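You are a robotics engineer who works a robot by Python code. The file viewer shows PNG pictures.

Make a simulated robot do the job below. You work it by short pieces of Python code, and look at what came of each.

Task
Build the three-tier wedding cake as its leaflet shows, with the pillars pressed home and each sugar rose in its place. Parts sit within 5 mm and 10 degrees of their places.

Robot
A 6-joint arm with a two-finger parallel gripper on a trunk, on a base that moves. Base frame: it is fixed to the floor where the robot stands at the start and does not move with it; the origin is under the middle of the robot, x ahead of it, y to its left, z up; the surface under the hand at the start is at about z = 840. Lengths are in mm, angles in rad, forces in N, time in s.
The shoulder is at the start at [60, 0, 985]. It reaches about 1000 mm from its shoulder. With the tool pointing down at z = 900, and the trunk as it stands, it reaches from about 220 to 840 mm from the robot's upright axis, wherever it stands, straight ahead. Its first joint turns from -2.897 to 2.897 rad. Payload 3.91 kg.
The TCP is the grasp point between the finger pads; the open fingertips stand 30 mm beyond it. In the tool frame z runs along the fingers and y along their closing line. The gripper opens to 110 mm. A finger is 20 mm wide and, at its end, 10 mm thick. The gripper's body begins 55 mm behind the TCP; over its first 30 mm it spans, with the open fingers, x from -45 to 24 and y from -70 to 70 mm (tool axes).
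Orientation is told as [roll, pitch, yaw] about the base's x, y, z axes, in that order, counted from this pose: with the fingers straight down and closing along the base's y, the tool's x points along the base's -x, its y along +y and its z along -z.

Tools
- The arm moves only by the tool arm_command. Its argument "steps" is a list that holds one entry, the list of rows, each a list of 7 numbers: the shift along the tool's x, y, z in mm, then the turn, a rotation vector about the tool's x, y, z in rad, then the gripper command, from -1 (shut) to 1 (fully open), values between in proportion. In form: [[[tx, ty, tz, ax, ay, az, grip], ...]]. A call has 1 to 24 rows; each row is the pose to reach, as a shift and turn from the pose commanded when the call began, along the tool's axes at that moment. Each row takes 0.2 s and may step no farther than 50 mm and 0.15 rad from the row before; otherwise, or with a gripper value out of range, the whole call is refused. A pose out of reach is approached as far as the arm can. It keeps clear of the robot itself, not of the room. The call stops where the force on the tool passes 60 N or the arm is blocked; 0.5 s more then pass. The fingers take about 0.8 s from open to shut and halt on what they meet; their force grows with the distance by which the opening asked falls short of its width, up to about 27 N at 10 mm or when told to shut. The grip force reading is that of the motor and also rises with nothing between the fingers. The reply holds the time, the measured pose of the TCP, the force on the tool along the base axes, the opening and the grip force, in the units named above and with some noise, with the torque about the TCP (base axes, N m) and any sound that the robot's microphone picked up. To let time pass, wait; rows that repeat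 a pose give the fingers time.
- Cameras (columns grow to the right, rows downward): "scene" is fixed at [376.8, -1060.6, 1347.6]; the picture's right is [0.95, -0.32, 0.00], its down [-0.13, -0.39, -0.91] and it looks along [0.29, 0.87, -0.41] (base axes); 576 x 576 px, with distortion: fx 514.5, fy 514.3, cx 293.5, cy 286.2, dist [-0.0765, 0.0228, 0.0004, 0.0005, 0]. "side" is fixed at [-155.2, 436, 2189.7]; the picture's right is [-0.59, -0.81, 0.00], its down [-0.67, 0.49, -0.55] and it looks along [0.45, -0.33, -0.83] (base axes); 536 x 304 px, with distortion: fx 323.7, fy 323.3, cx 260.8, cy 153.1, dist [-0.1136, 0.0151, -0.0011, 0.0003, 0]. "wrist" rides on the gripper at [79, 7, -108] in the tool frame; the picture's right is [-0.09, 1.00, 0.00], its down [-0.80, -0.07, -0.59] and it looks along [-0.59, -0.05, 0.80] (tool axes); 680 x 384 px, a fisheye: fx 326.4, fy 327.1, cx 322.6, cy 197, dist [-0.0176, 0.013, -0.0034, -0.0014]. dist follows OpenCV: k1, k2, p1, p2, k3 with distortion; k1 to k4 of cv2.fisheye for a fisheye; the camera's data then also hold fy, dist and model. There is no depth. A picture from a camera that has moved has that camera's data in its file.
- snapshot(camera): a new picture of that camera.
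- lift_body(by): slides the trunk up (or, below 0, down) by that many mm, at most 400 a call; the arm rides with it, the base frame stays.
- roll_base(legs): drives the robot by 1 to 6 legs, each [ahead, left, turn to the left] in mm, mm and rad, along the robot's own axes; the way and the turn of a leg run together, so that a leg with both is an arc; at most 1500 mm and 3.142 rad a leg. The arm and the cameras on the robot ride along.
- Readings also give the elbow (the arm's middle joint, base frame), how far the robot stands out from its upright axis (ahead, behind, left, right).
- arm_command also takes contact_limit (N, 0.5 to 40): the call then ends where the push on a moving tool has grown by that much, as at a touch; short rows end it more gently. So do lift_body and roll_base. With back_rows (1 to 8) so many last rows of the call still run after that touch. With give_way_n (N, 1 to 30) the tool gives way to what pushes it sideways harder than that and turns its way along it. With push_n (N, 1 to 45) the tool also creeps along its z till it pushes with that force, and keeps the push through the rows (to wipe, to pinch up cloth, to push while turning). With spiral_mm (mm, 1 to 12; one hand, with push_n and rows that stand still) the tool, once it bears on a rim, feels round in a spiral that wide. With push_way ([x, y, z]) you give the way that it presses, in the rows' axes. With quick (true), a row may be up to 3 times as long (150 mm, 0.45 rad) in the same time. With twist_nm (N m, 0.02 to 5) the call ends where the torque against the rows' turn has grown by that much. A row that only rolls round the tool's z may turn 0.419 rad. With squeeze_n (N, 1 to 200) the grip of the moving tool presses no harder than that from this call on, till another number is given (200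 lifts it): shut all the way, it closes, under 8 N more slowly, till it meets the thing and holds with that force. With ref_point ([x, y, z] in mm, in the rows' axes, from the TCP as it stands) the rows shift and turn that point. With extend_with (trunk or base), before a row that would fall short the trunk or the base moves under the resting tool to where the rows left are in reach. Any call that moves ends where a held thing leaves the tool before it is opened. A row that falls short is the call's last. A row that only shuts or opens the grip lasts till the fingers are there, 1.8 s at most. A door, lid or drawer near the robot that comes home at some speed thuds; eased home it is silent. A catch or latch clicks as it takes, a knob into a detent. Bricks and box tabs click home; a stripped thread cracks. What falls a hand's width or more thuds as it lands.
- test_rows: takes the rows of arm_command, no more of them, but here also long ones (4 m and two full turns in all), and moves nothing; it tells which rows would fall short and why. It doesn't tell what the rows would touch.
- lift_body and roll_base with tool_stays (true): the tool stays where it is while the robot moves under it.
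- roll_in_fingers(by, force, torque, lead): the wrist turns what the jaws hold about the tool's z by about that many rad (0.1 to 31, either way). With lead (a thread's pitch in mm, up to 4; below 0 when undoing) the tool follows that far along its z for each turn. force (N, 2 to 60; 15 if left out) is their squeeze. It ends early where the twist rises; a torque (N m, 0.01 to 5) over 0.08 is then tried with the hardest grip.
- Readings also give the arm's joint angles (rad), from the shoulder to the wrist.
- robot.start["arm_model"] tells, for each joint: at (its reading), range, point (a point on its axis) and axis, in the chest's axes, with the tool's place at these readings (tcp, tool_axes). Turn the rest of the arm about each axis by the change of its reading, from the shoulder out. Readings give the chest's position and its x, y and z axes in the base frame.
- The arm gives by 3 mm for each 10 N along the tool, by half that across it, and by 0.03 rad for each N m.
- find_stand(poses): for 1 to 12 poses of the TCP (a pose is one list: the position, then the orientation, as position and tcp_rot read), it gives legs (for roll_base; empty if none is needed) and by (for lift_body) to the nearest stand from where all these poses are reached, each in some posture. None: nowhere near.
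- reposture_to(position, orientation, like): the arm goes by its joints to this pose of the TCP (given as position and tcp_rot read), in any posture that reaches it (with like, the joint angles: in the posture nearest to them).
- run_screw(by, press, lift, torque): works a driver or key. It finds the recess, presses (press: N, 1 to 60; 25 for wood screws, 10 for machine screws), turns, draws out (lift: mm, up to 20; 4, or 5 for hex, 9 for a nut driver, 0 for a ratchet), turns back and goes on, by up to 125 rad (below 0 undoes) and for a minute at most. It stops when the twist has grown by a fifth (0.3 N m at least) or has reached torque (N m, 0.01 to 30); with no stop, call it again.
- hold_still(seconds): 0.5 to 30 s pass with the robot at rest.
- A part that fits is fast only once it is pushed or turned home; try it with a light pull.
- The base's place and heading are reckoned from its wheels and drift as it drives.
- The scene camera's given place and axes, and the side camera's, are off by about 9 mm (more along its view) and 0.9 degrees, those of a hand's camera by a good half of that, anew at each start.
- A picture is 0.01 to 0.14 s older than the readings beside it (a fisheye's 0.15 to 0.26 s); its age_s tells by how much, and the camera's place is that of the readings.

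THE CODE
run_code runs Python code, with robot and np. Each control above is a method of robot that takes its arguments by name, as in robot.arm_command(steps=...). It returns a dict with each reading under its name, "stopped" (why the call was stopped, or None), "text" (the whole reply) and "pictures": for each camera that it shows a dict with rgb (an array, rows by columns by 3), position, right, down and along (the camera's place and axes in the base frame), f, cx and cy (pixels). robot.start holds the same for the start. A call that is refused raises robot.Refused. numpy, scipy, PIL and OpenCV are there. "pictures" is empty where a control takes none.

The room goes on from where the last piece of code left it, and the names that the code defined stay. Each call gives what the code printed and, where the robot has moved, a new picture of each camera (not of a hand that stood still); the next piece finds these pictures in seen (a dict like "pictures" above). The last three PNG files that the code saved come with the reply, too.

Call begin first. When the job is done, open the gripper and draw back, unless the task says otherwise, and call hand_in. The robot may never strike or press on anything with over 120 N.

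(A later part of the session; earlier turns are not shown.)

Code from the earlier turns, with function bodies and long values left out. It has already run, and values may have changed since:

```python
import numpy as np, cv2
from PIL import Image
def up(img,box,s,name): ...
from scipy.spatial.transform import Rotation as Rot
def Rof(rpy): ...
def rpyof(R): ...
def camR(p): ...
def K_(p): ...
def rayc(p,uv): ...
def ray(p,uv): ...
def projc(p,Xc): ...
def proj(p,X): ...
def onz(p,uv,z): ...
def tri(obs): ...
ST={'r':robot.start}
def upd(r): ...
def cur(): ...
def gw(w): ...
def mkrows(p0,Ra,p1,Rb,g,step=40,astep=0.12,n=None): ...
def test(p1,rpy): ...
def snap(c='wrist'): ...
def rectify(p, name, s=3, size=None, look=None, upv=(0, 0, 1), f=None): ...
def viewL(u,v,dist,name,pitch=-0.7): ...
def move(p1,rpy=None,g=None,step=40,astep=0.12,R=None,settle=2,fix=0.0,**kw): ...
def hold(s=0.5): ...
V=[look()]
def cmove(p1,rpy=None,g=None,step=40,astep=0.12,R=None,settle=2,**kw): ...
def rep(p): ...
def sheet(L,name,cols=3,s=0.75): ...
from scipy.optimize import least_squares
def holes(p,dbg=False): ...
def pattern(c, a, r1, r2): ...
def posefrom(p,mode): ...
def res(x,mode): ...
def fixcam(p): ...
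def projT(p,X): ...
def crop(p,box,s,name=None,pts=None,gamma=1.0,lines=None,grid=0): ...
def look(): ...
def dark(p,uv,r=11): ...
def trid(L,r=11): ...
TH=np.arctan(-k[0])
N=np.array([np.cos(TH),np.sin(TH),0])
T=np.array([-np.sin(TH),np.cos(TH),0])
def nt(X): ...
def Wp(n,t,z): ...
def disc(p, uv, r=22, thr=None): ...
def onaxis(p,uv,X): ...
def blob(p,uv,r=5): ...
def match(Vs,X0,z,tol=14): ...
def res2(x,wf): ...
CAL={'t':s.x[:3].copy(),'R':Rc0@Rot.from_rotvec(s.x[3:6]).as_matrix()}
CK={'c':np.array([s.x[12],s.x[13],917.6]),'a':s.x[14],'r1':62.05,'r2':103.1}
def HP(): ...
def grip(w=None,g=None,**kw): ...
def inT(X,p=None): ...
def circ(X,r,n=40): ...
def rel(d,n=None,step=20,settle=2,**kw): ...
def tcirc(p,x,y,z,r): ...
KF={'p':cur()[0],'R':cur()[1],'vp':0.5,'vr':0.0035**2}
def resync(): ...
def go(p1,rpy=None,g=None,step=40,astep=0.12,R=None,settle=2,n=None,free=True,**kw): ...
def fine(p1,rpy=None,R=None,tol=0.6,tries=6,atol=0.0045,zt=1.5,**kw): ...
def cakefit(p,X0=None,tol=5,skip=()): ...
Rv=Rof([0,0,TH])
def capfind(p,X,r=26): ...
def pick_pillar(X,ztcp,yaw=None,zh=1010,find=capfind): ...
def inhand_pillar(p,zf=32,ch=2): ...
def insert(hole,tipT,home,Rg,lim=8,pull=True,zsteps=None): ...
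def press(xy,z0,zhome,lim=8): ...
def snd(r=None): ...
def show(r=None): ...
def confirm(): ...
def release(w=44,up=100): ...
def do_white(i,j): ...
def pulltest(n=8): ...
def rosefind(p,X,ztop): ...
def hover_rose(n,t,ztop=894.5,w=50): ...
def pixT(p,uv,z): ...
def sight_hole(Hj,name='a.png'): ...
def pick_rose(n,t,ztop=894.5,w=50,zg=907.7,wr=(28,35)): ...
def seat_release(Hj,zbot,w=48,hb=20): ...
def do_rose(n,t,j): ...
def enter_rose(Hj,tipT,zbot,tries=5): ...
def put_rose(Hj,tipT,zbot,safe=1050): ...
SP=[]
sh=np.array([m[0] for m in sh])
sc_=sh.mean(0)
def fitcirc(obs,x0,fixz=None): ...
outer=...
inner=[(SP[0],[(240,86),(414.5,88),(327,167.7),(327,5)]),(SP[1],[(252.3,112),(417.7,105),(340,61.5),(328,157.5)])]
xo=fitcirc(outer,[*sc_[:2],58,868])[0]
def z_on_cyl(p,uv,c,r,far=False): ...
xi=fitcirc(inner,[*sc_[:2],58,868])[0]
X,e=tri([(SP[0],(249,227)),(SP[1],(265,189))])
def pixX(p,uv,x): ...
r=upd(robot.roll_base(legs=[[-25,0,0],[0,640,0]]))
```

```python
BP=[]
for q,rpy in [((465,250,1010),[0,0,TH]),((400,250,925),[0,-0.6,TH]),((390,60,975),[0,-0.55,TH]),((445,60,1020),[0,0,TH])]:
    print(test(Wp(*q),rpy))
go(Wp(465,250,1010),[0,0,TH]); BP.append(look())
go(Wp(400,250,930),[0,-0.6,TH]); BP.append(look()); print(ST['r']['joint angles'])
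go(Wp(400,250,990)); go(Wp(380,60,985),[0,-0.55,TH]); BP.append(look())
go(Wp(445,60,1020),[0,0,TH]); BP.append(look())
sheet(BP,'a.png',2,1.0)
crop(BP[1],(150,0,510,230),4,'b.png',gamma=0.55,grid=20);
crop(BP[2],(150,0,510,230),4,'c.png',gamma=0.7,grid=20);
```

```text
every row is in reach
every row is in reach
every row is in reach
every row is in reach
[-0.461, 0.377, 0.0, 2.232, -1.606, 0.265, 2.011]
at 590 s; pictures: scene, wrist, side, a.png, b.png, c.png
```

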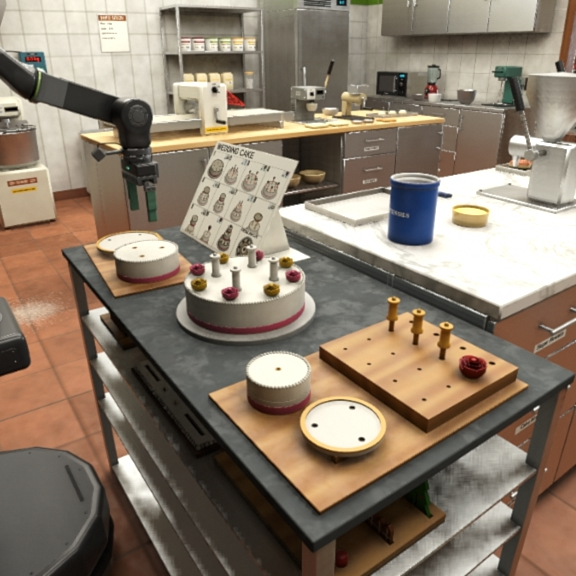

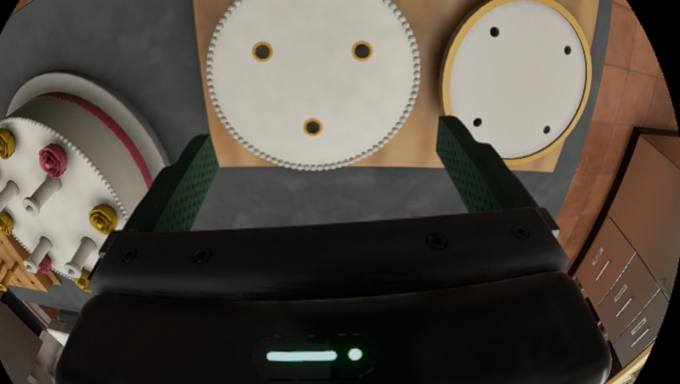

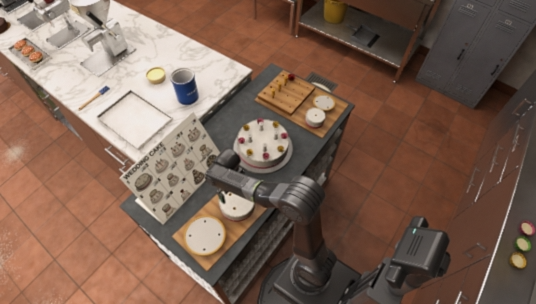

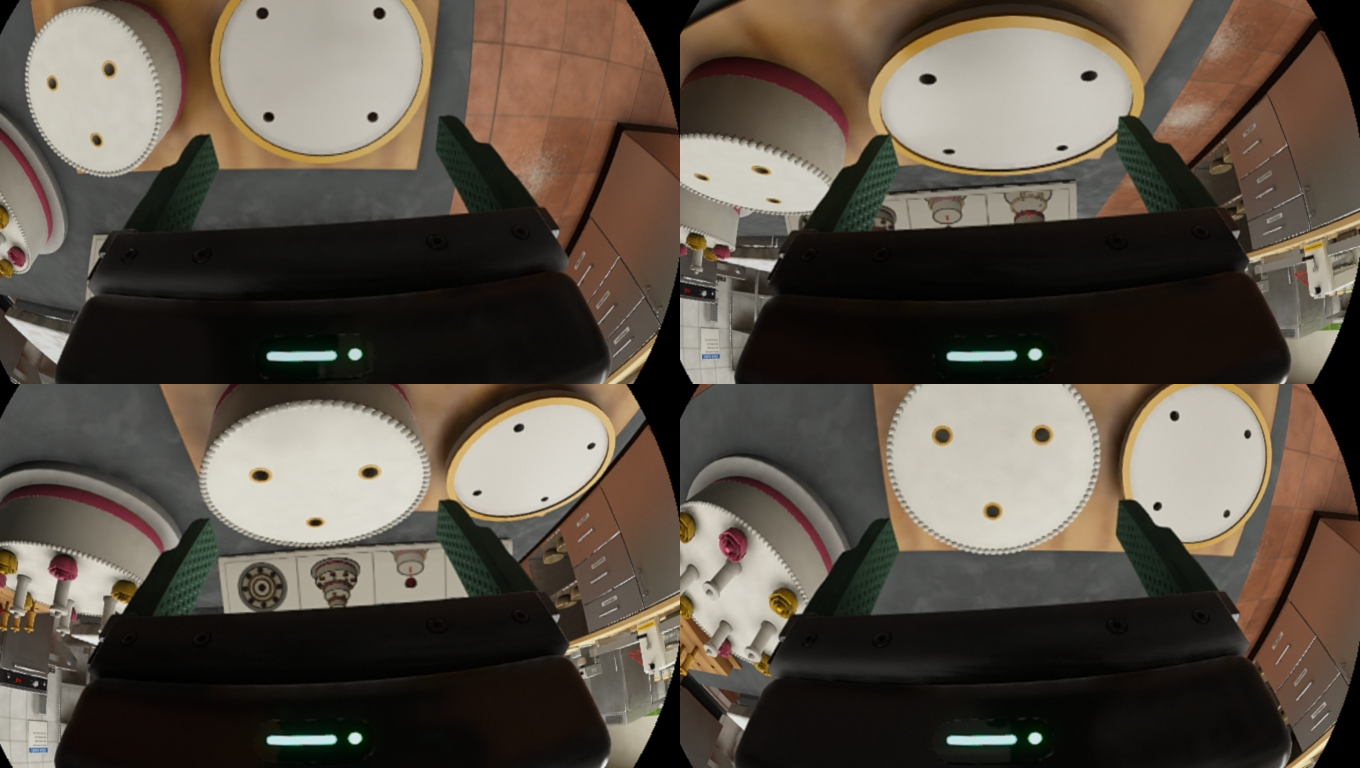

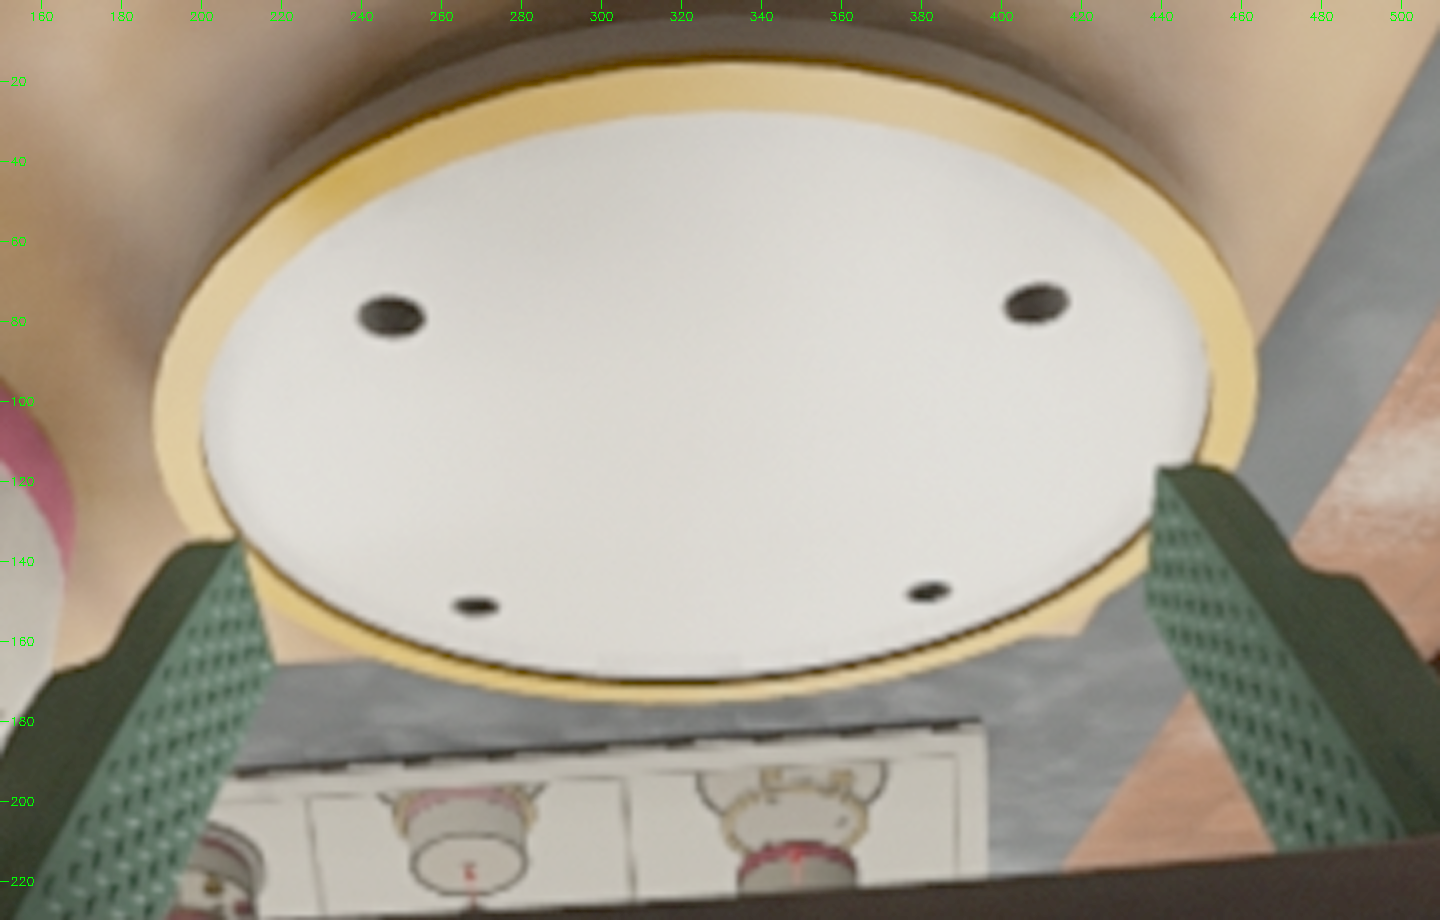

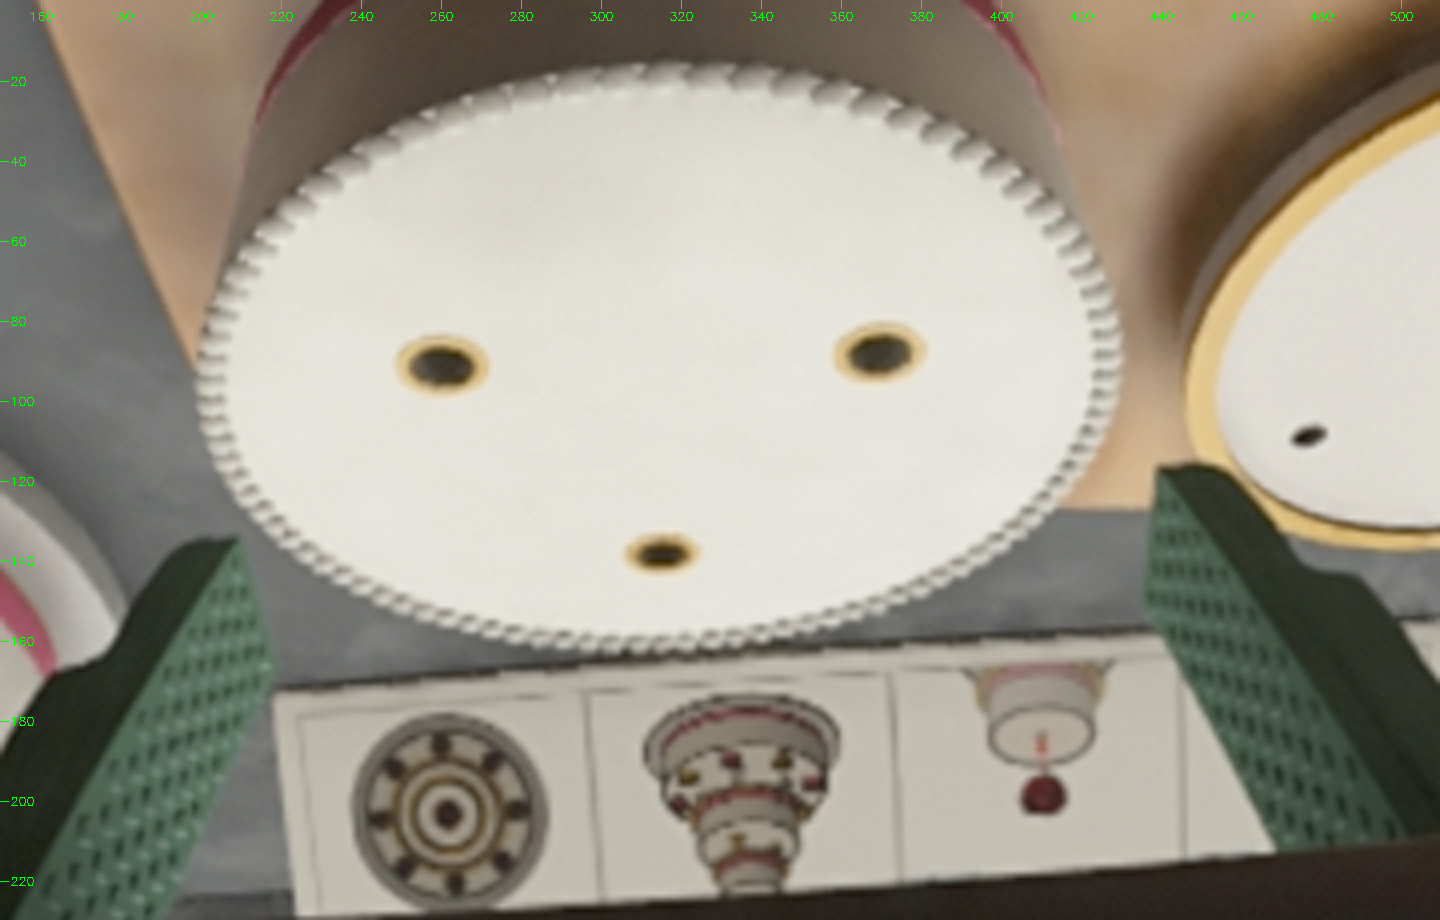

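```python
ph=[trid([(BP[0],a),(BP[1],b),(BP[2],c),(BP[3],d)],9) for a,b,c,d in [((262,13),(247.5,78.5),(519,44),(494,32)),((379,13),(409,75.5),(591,62),(567,50)),((269,117),(269,151),(477,108),(478,122)),((373,117),(382,147.5),(544,115),(546,130))]]
for m in ph: print(nt(m[0]),m[1])
ph=np.array([m[0] for m in ph]); pc=ph.mean(0); print(nt(pc),np.linalg.norm(ph-pc,axis=1),np.degrees(np.arctan2(*(ph-pc)[:,1::-1].T)))
zt=pc[2]+2
print('outer',fitcirc([(BP[1],[(187.7,103),(464,93),(335,15),(320,175.3)])],[*pc[:2],85,0],zt))
print('inner',fitcirc([(BP[1],[(200,105),(452.5,97),(335,27.3),(320,171.3)])],[*pc[:2],85,0],zt))
mh=[trid([(BP[0],a),(BP[2],b),(BP[3],c)],13) for a,b,c in [((52,82),(260,91),(262,52)),((109,69),(369.5,88),(362,51)),((97,139),(315,138),(313,127))]]
for m in mh: print(nt(m[0]),m[1])
mh=np.array([m[0] for m in mh]); mc=mh.mean(0); print(nt(mc),np.linalg.norm(mh-mc,axis=1),np.degrees(np.arctan2(*(mh-mc)[:,1::-1].T)))
def tangent_r(p,uv,c):
    d=ray(p,uv)[0]; o=p['position']; n=np.array([-d[1],d[0]])/np.hypot(*d[:2]); return (c[:2]-o[:2])@n
print('wall',[tangent_r(BP[2],uv,mc) for uv in [(208,55),(418,50),(214.5,25),(410,20)]])
AM=robot.start['arm_model']; JP=np.array(AM['point']); JA=np.array(AM['axis']); Q0=np.array(AM['at']); JR=np.array(AM['range'])
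def fk(q):
    R=np.eye(3); t=np.zeros(3); pts=[]
    for i in range(7):
        pts.append(R@JP[i]+t)
        if i==2: continue
        Ri=Rot.from_rotvec(JA[i]/np.linalg.norm(JA[i])*(q[i]-Q0[i])).as_matrix()
        t=t+R@(JP[i]-Ri@JP[i]); R=R@Ri
    return R@np.array(AM['tcp'])+t,R@np.array(AM['tool_axes']).T,np.array(pts)
def ik(p,R,q0,cp,cR):
    pl=cR.T@(p-cp); Rl=cR.T@R; idx=[0,1,3,4,5,6]
    def f(x):
        q=np.zeros(7); q[idx]=x; a,b,_=fk(q); return np.r_[a-pl,200*Rot.from_matrix(b@Rl.T).as_rotvec()]
    s=least_squares(f,np.clip(np.array(q0)[idx],JR[idx,0]+1e-3,JR[idx,1]-1e-3),bounds=(JR[idx,0],JR[idx,1])); q=np.zeros(7); q[idx]=s.x
    return q,np.linalg.norm(s.fun)
def chest(): r=ST['r']; return np.array(r['chest position']),np.array(r['chest axes']).T
cp,cR=chest(); a,b,_=fk(ST['r']['joint angles']); print(cp+cR@a-cur()[0])
def Rside(yaw,pitch=0,cam=+1):
    # tool z level along yaw, tipped down by pitch; camera (tool +x) to the left if cam=+1
    z=np.array([np.cos(yaw)*np.cos(pitch),np.sin(yaw)*np.cos(pitch),-np.sin(pitch)]); x=cam*np.array([-np.sin(yaw),np.cos(yaw),0]); return np.stack([x,np.cross(z,x),z],1)
cRn=Rot.from_euler('z',TH).as_matrix()
for nb,tb in [(-230,0),(-300,0),(-300,-40)]:
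    cp=Wp(nb,tb,985); print('stand',nb,tb)
    for nm,q,pit in [('plate pre',(300,250,864),0),('plate',(345,250,864),0),('tier pre',(200,57,872),0),('tier',(260,57,872),0),('put',(445,-258,967),0),('put tier',(455,-258,1020),0.6),('high',(300,0,1100),0)]:
        qq,e=ik(Wp(*q),Rside(TH,pit,-1),[0,0.9,0,2.0,0,-1.2,-1.5],cp,cRn); print('  ',nm,qq,round(e,1))
    for nm,q in [('top cake',(535,-258,1080)),('top tier far',(530,57,890)),('top plate far',(550,250,900))]:
        qq,e=ik(Wp(*q),Rv,[0,0.9,0,1.0,0,1.2,0],cp,cRn); print('  ',nm,qq,round(e,1))
```

```text
[409.697 209.328 867.456] [array([-2. , -1.1]), array([ 2.3, -1.3]), array([-0.2,  0.5]), array([0.3, 1. ])]
[417.165 296.693 867.683] [array([-1.4, -1.4]), array([ 2.4, -0.6]), array([-0.4,  0.6]), array([-0.1,  0.9])]
[497.103 201.727 867.425] [array([-1.8, -0.8]), array([ 1.8, -0.7]), array([-0.2,  0.3]), array([0.2, 0.7])]
[503.37  288.861 870.756] [array([-1.3, -0.7]), array([2. , 2.4]), array([-1.5, -2.1]), array([1. , 0.6])]
[456.834 249.152 868.33 ] [61.714 61.921 62.222 61.224] [-122.419  147.231  -32.277   57.861]
outer (array([363.471, 373.517,  88.619]), np.float64(0.04821983559955356))
inner (array([362.602, 373.402,  80.636]), np.float64(0.16688818277107487))
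[416.502  19.395 901.762] [array([-0.9, -0.4]), array([ 0.2, -1.3]), array([0.6, 1.6])]
[422.452  88.838 901.817] [array([-0.8, -0.6]), array([ 0.1, -1.1]), array([0.6, 1.7])]
[479.481  48.983 901.902] [array([-0.8, -0.4]), array([ 0.1, -1.1]), array([0.6, 1.5])]
[439.478  52.405 901.827] [40.22  40.215 40.149] [-107.452  132.436   12.498]
wall [np.float64(77.91710635797028), np.float64(-77.40781393779184), np.float64(78.85497712359772), np.float64(-79.07919211727348)]
[-1.26   0.593  1.771]
stand -230 0
   plate pre [-0.868  1.064  0.     1.777  0.891 -1.378 -1.804] 0.0
   plate [-0.789  1.072  0.     1.69   0.826 -1.307 -1.847] 0.0
   tier pre [-0.629  1.254  0.     2.295  0.67  -1.897 -1.322] 0.0
   tier [-0.496  1.135  0.     2.183  0.503 -1.725 -1.486] 0.0
   put [ 0.443  0.921  0.     1.681 -0.505 -1.088 -1.319] 0.0
   put tier [ 0.511  0.687  0.     1.561 -1.545 -0.416 -0.335] 0.0
   high [-0.236  0.27   0.     2.13   0.316 -0.854 -1.782] 0.0
   top cake [ 0.261  1.17   0.     0.035 -0.005  1.892 -0.263] 12.9
   top tier far [-0.174  1.099  0.     0.7   -0.     1.343  0.174] 0.0
   top plate far [-0.42   1.291  0.     0.272  0.     1.579  0.42 ] 0.0
stand -300 0
   plate pre [-0.75   1.08   0.     1.637  0.797 -1.265 -1.87 ] 0.0
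   plate [-0.686  1.1    0.     1.535  0.753 -1.186 -1.909] 0.0
   tier pre [-0.479  1.121  0.     2.162  0.483 -1.696 -1.505] 0.0
   tier [-0.393  1.071  0.     2.026  0.393 -1.529 -1.588] 0.0
   put [ 0.387  0.995  0.     1.474 -0.48  -0.956 -1.28 ] 0.0
   put tier [ 0.478  0.806  0.     1.337 -1.774 -0.398 -0.065] 0.0
   high [-0.189  0.398  0.     1.953  0.266 -0.798 -1.759] 0.0
   top cake [ 0.232  1.191  0.     0.035 -0.019  1.715 -0.237] 56.6
   top tier far [-0.158  1.346  0.     0.183 -0.     1.613  0.158] 0.0
   top plate far [-0.39   1.41   0.     0.035 -0.01   1.581  0.389] 32.8
stand -300 -40
   plate pre [-0.808  1.09   0.     1.556  0.872 -1.236 -1.943] 0.0
   plate [-0.744  1.114  0.     1.456  0.831 -1.161 -1.982] 0.0
   tier pre [-0.604  1.099  0.     2.111  0.605 -1.627 -1.532] 0.0
   tier [-0.502  1.062  0.     1.981  0.504 -1.484 -1.619] 0.0
   put [ 0.311  0.971  0.     1.522 -0.384 -0.957 -1.343] 0.0
   put tier [ 0.405  0.773  0.     1.401 -1.678 -0.333 -0.125] 0.0
   high [-0.296  0.398  0.     1.92   0.422 -0.793 -1.876] 0.0
   top cake [ 0.185  1.187  0.     0.035 -0.017  1.747 -0.19 ] 48.9
   top tier far [-0.209  1.369  0.     0.134 -0.     1.639  0.209] 0.0
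   top plate far [-0.435  1.412  0.     0.035 -0.013  1.546  0.435] 41.7
at 590 s; pictures: none, as the robot has not moved
```

```python
ED=[]
go(Wp(345,150,1060),[0,0.1,TH]); ED.append(look())
go(Wp(330,20,1010),[0,0.0,TH]); ED.append(look())
go(Wp(340,270,1000),[0,0.0,TH]); ED.append(look())
sheet(ED,'a.png',2,1.0)
def edge_rows(p,cols,r0,r1,fn):
    out=[]
    for c in cols:
        v=fn(p['rgb'][r0:r1,c-1:c+2].astype(float).mean(1)); g=np.abs(np.diff(v)); i=g.argmax(); w=g[max(i-2,0):i+3]; out.append((c,r0+0.5+(w*np.arange(max(i-2,0),max(i-2,0)+len(w))).sum()/w.sum()))
    return np.array(out)
```

```text
at 596 s; pictures: scene, wrist, side, a.png
```

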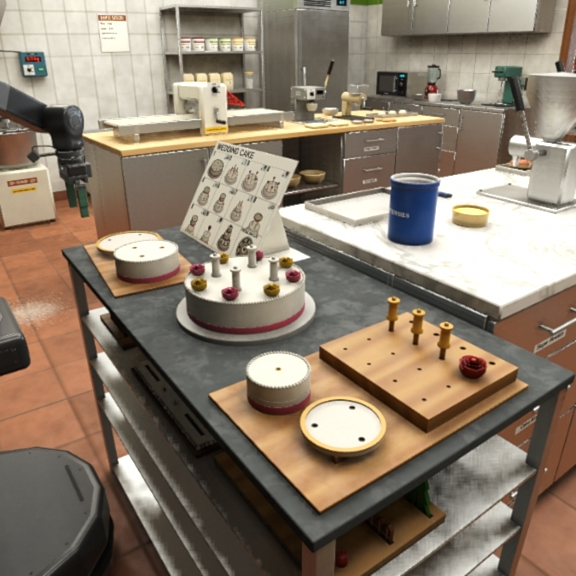

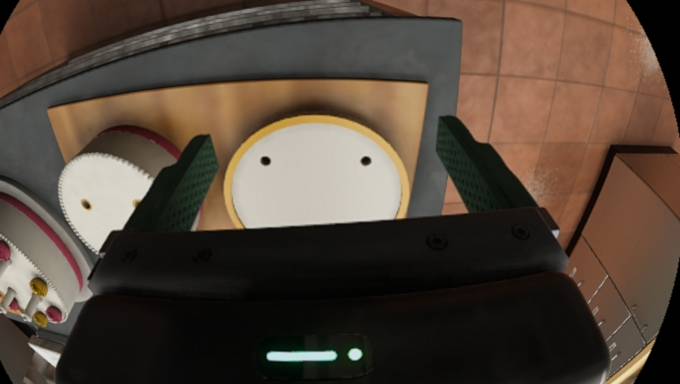

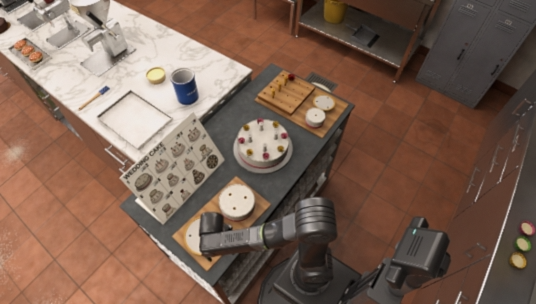

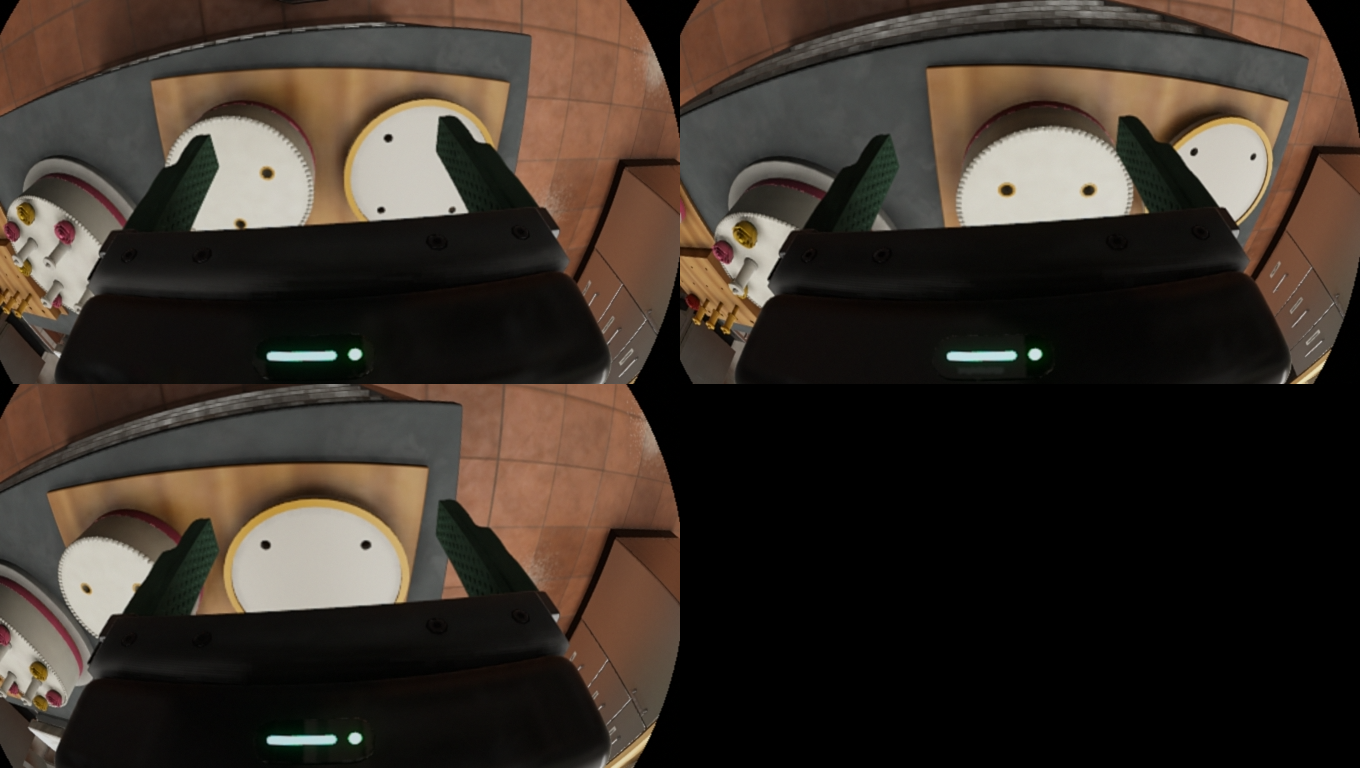

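```python
for i,(cols,r0,r1) in enumerate([([220,300,400,480],60,95),([280,330,380,440],58,82),([200,260,320,400],68,98)]):
    e=edge_rows(ED[i],cols,r0,r1,lambda v:v[:,0]-v[:,2]); print('board',i,nt(onz(ED[i],e,844.5))[:,:2].tolist())
crop(ED[1],(240,0,480,140),6,'a.png',gamma=0.7,grid=10);
crop(ED[2],(240,0,480,140),6,'b.png',gamma=0.7,grid=10);
for o in ([(ED[0],(152,81)),(ED[1],(247,68)),(ED[2],(48,108))],[(ED[0],(510,83)),(ED[1],(608,100)),(ED[2],(428.5,83))],[(ED[0],(531.5,35)),(ED[1],(628,58)),(ED[2],(462,19))]):
    X,e=tri(o); print(nt(X),e)
print(nt(onz(ED[2],[dark(ED[2],(266,161),8),dark(ED[2],(366,161),8)],866.5)), nt(onz(ED[1],[dark(ED[1],(327,190),12),dark(ED[1],(408,190),12)],902.5)))
```

```text
board 0 [[326.4896831818909, 41.32087596502646], [333.9295966996315, 125.07545432712868], [342.45860685925516, 226.29106130001844], [350.52195259807206, 317.44995230444647]]
board 1 [[321.1830178801331, -11.140939978429394], [324.7732484407611, 31.62486211807572], [328.719673977122, 74.72216913075513], [333.34877366654376, 129.97747204269353]]
board 2 [[338.0575847818162, 157.306830483161], [343.27935628896563, 211.48301735203393], [347.4185512511861, 262.02470263165833], [353.0895214926558, 329.83236107227236]]
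[320.983 -41.375 843.342] [array([ 0.8, -0.6]), array([-0.6,  1.4]), array([-0.4, -0.4])]
[353.188 354.227 849.329] [array([-0.1, -1.1]), array([-0.3,  1.8]), array([ 0.2, -1. ])]
[297.145 385.377 841.837] [array([ 0. , -0.2]), array([-0.1,  0.5]), array([ 0. , -0.5])]
[[410.025 208.279 866.5  ]
 [417.737 295.824 866.5  ]] [[414.055  20.582 902.5  ]
 [420.336  89.936 902.5  ]]
at 596 s; pictures: a.png, b.png
```

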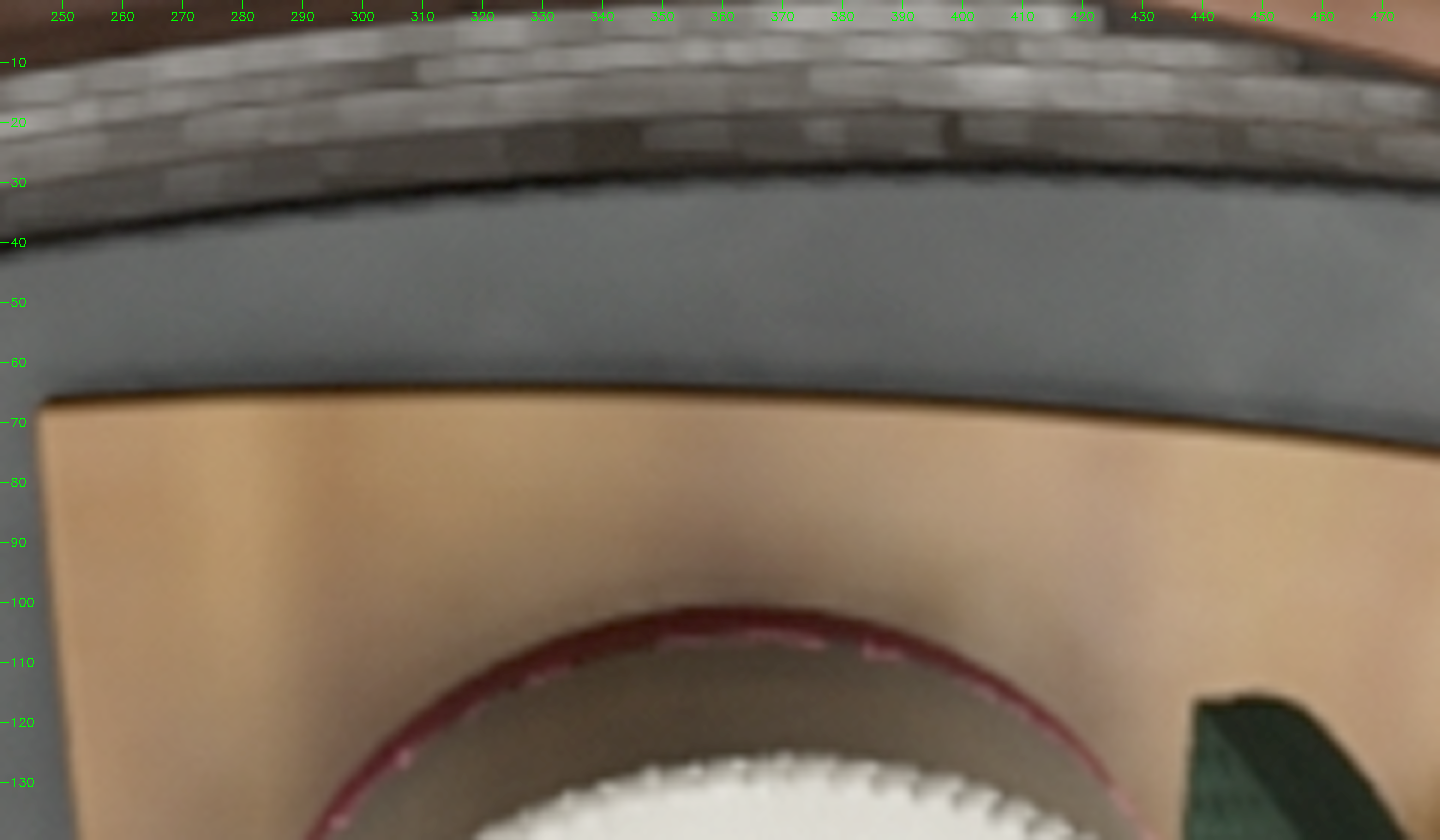

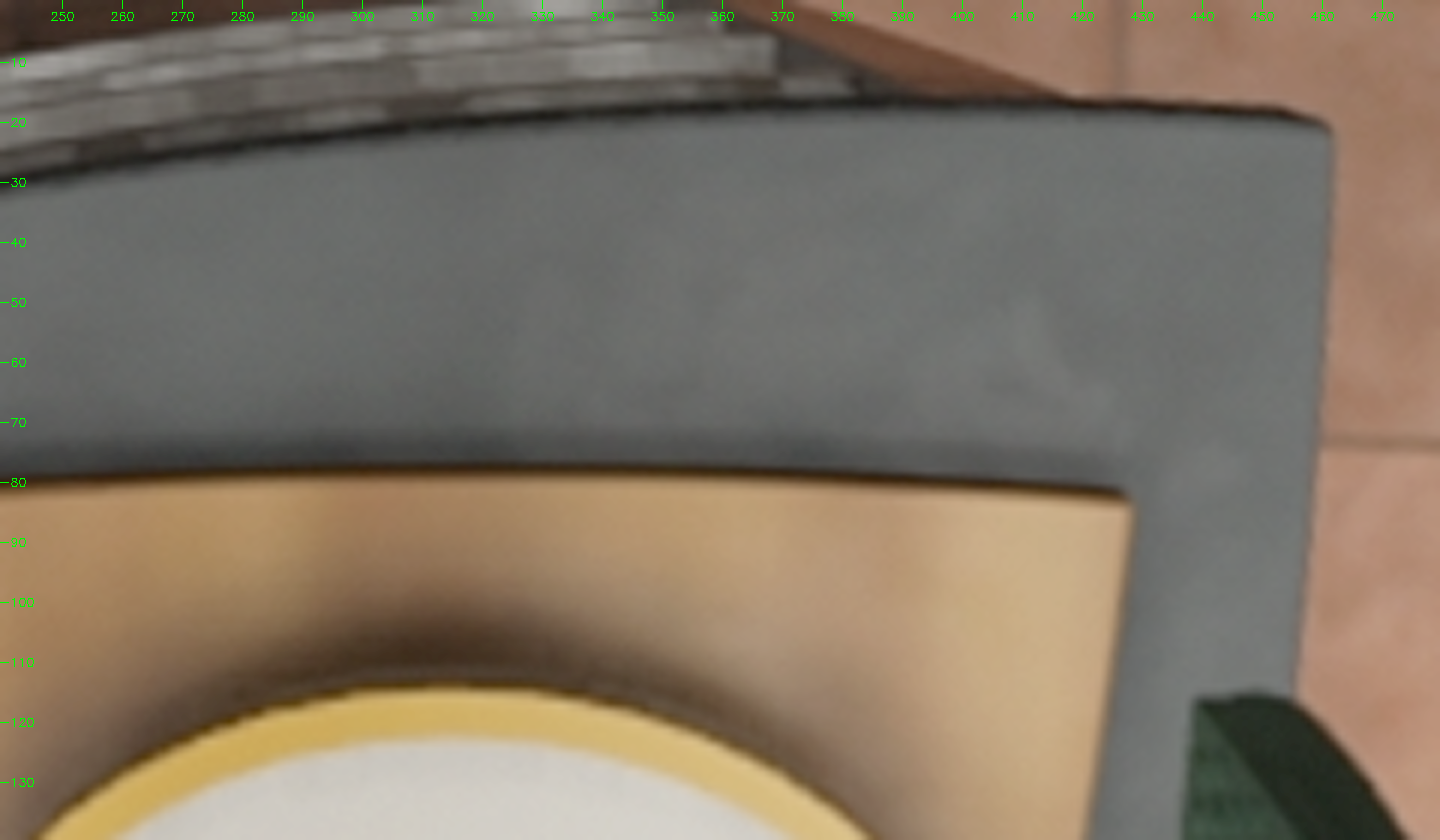

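```python
print(nt(onz(ED[1],[(300,33.3),(360,29.8),(420,29.7)],840)),nt(onz(ED[2],[(260,28.3),(320,21.2),(380,18.2)],840)))
go(Wp(560,248.5,1000),R=Rv,g=gw(60))
fine(Wp(560,248.5,925),R=Rv,tol=1.5,tries=2)
fine(Wp(560,248.5,891.5),tol=1.5,tries=2,zt=0.7,step=10); show()
r=go(Wp(527,248.5,891.5),step=2.5,contact_limit=8); show(); print(nt(cur()[0]))
go(KF['p']+4*N); go(KF['p']+[0,0,110],step=20)
go(Wp(440,250,1010)); p=look(); BP.append(p)
def platefit(p,c,a,r,z,n,rr=9):
    A=a+np.arange(n)*2*np.pi/n; X=np.c_[c[0]+r*np.cos(A),c[1]+r*np.sin(A),np.full(n,z)]
    uv=np.array([dark(p,dark(p,q,rr+3),rr) for q in proj(p,X)]); Y=onz(p,uv,z); c2=Y.mean(0)
    da=np.angle(np.exp(1j*(np.arctan2(*(Y-c2)[:,1::-1].T)-A))).mean()
    return c2,a+da,np.linalg.norm(Y-c2,axis=1),uv
c,a,rr,uv=platefit(p,Wp(434,248.5,0),np.radians(57.7),62,866.5,4); print(nt(c),np.degrees(a),rr)
crop(p,(180,0,480,230),3,'a.png',pts=uv);
```

```text
[[295.285   8.729 840.   ]
 [296.105  59.327 840.   ]
 [296.682 111.781 840.   ]] [[299.153 217.264 840.   ]
 [299.011 266.22  840.   ]
 [299.026 314.652 840.   ]]
t 607.0 pos [460.1, 406.1, 890.1] rot [-0.003, -0.003, 0.296] F [-0.3, -0.3, 0.4] T [0.01, -0.02, -0.01] w 59.7 gf 0.1 
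t 610.4 pos [428.6, 393.5, 892.6] rot [-0.003, -0.003, 0.296] F [0.1, 0.4, 0.2] T [0.02, 0.01, -0.02] w 59.7 gf 0.6 
[526.608 247.435 892.6  ]
[433.361 249.534 866.5  ] 56.36116426065112 [62.143 62.145 62.095 62.17 ]
at 615 s; pictures: scene, wrist, side, a.png
```

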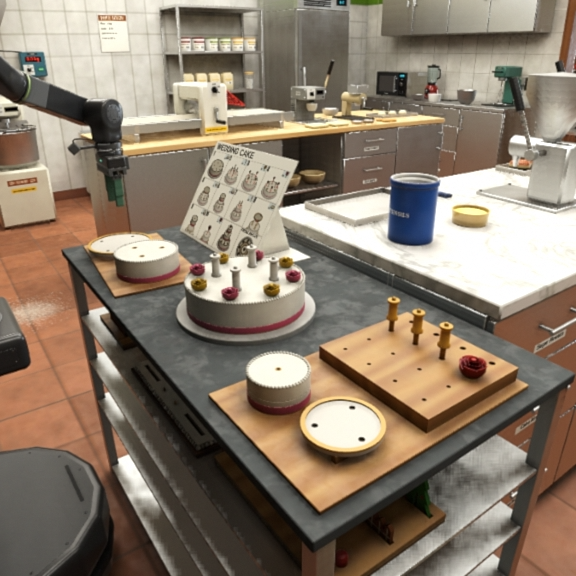

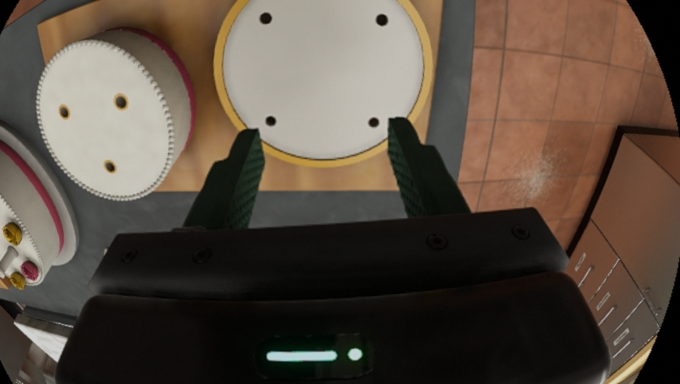

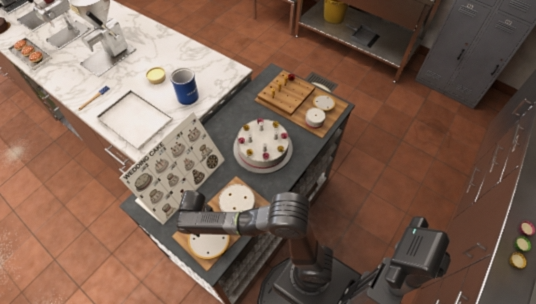

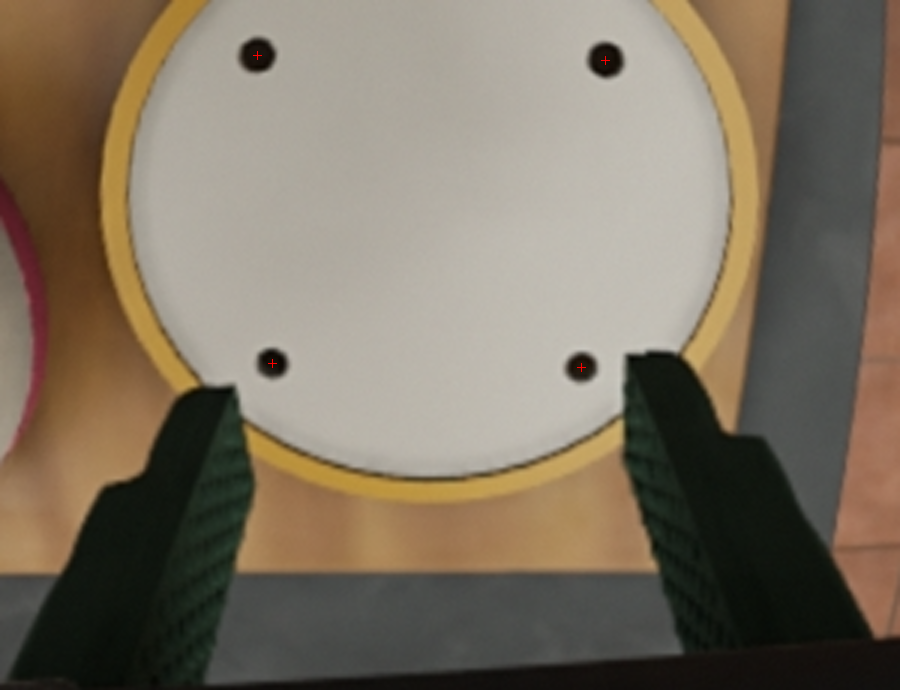

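```python
go(Wp(420,110,1150),R=Rv,g=gw(40))
b=ST['r']['robot x, y, heading']; bn=nt([b[0],b[1],0]); print(bn,b[2])
def drive_to(n,t,head=None):
    head=TH if head is None else head
    b=ST['r']['robot x, y, heading']; d=Wp(n,t,0)[:2]-np.array(b[:2]); c,s_=np.cos(b[2]),np.sin(b[2])
    legs=[[float(c*d[0]+s_*d[1]),float(-s_*d[0]+c*d[1]),0.]]
    if abs(head-b[2])>0.04: legs.append([0,0,float(head-b[2])])
    r=upd(robot.roll_base(legs=legs)); b=r['robot x, y, heading']; print('base',nt([b[0],b[1],0]),b[2],r['stopped']); resync()
drive_to(-265,0)
go(Wp(420,250,1030),R=Rv); p=look()
c,a,rr,uv=platefit(p,Wp(433.4,249.5,0),np.radians(56.4),62,866.5,4,9); print(nt(c),np.degrees(a),rr)
c,a,rr,uv=platefit(p,c,a,62,866.5,4,8); print(nt(c),np.degrees(a),rr); PL={'c':c,'a':a}
im1=crop(p,(160,0,500,230),3,pts=uv)
go(Wp(420,0,1100)); 
print(test(Wp(510,-258,1070),[0,-0.2,TH]))
go(Wp(510,-258,1070),[0,-0.2,TH]); p=look(); CV=[p]
im2=crop(p,(160,0,500,230),3,pts=proj(p,HP()[:4]+[0,0,45]))
Image.fromarray(np.vstack([im1,im2])).save('a.png')
```

```text
[-49.509 107.927   0.   ] 0.317
base [-263.366   -1.777    0.   ] 0.321 None
[434.956 248.238 866.5  ] 54.61477281577348 [58.428 61.865 58.703 60.476]
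[435.291 249.486 866.5  ] 54.8374828381052 [64.362 61.05  59.762 62.215]
every row is in reach
at 629 s; pictures: scene, wrist, side, a.png
```

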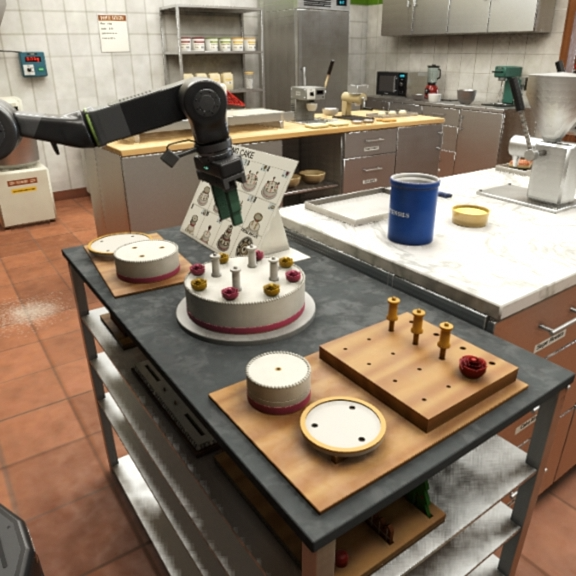

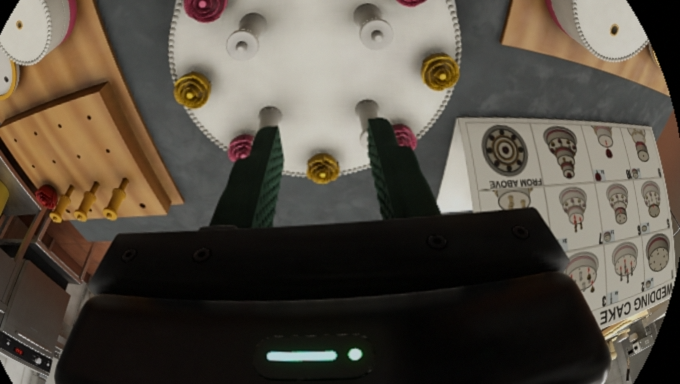

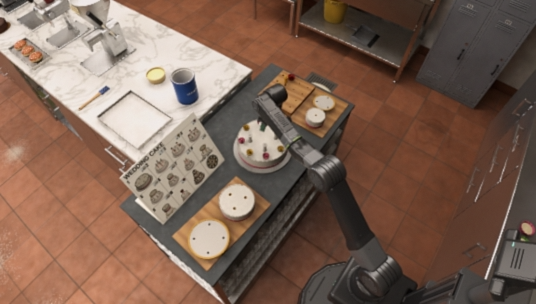

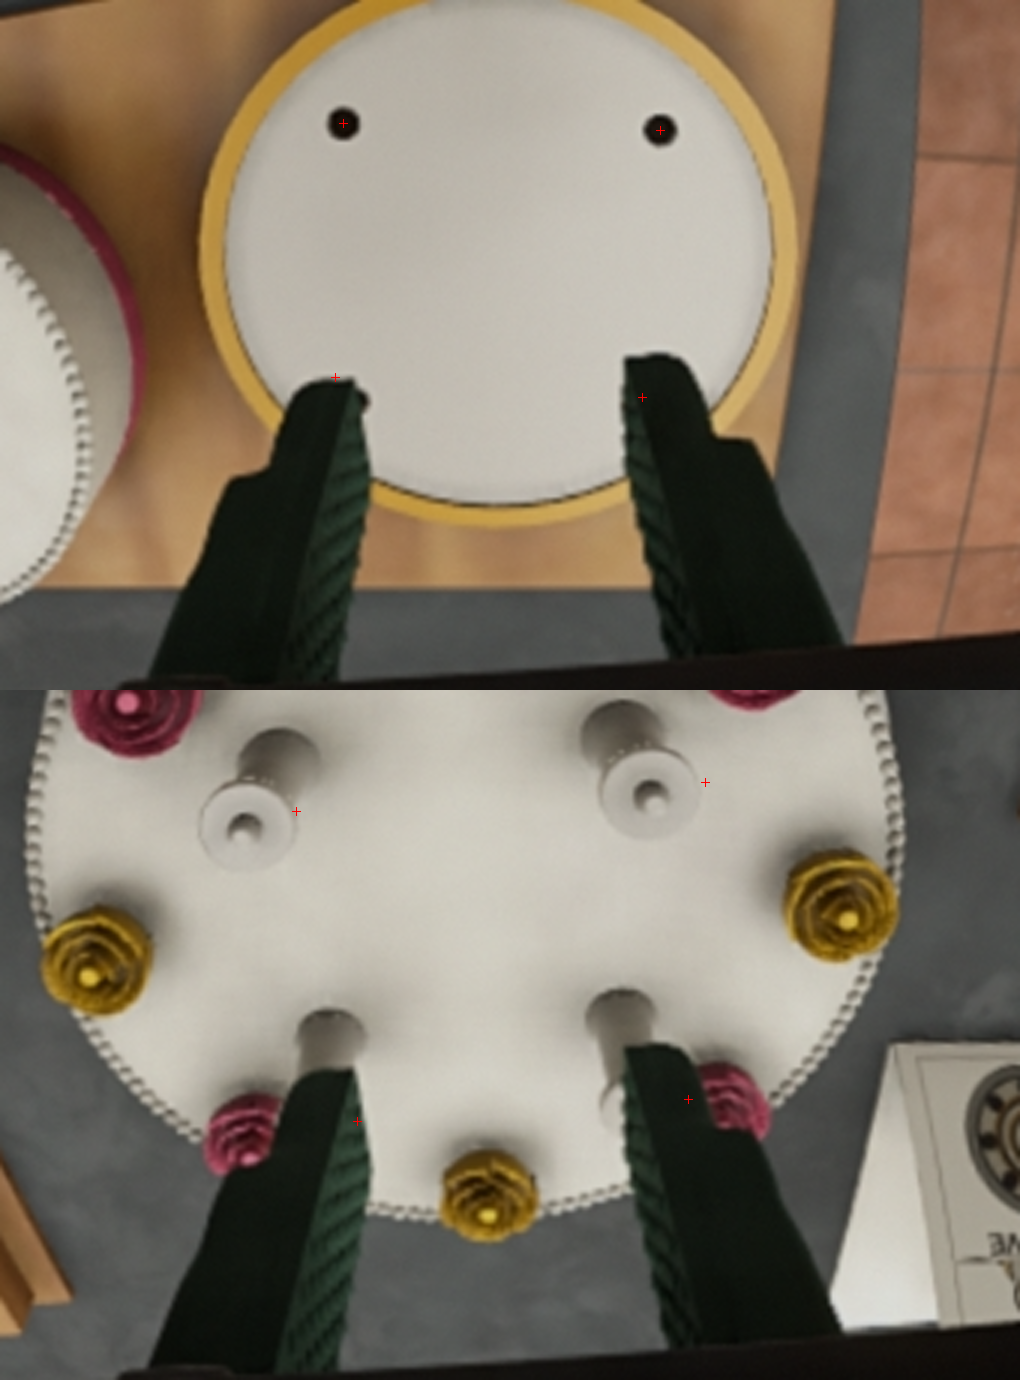

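```python
def cake_by_buds(p,c,a,rw=7,zb=937.6):
    for it in range(2):
        X=pattern([c[0],c[1],zb],a,62.05,103.1)[4:]; Y=[];Xs=[]
        for x,q in zip(X,proj(p,X)):
            if not(10<q[1]<205 and 60<q[0]<620): continue
            u=blob(p,q,rw if it==0 else 4); u=blob(p,u,4); col=p['rgb'][int(round(u[1])),int(round(u[0]))].astype(int)
            if col[0]-min(col[1],col[2])<40 or col[0]<120: continue
            Y.append(onz(p,u,zb)[0]); Xs.append(x)
        Y=np.array(Y)[:,:2]; Xs=np.array(Xs)[:,:2]-c[:2]
        f=lambda v:((Xs@np.array([[np.cos(v[2]),np.sin(v[2])],[-np.sin(v[2]),np.cos(v[2])]])+v[:2])-Y).ravel()
        s=least_squares(f,[c[0],c[1],0],loss='soft_l1',f_scale=0.5); c=np.array([s.x[0],s.x[1],917.6]); a=a+s.x[2]
    return c,a,np.round(s.fun.reshape(-1,2),1)
grip(g=1.0)
go(Wp(490,-266,1080),[0,-0.1,TH]); p=look(); CV=[p]
c,a,e=cake_by_buds(p,CK['c']+3.5*N-11.5*T,CK['a']); print(nt(c),np.degrees(a),e.tolist())
CK['c'],CK['a']=c,a
im2=crop(p,(160,0,500,230),4,'a.png',pts=proj(p,HP()[:4]+[0,0,50]),lines=[proj(p,circ(x+[0,0,45],11)) for x in HP()[:4]])
go(Wp(420,0,1100),R=Rv); go(Wp(425,250,1020),R=Rv); p=look()
c,a,rr,uv=platefit(p,PL['c'],np.radians(56.4),62,866.5,4,9); print(nt(c),np.degrees(a),rr); PL={'c':c,'a':a}
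crop(p,(160,0,500,230),3,'b.png',pts=uv);
```

```text
[ 536.357 -267.129  917.6  ] 61.593496387852774 [[0.4, -0.3], [-0.1, 0.2], [-0.4, -0.0], [0.4, -0.1], [-0.5, 0.3], [0.5, -0.4], [-0.3, 0.3]]
[438.612 248.791 866.5  ] 56.313992896338476 [62.175 62.135 62.152 62.138]
at 638 s; pictures: scene, wrist, side, a.png, b.png
```

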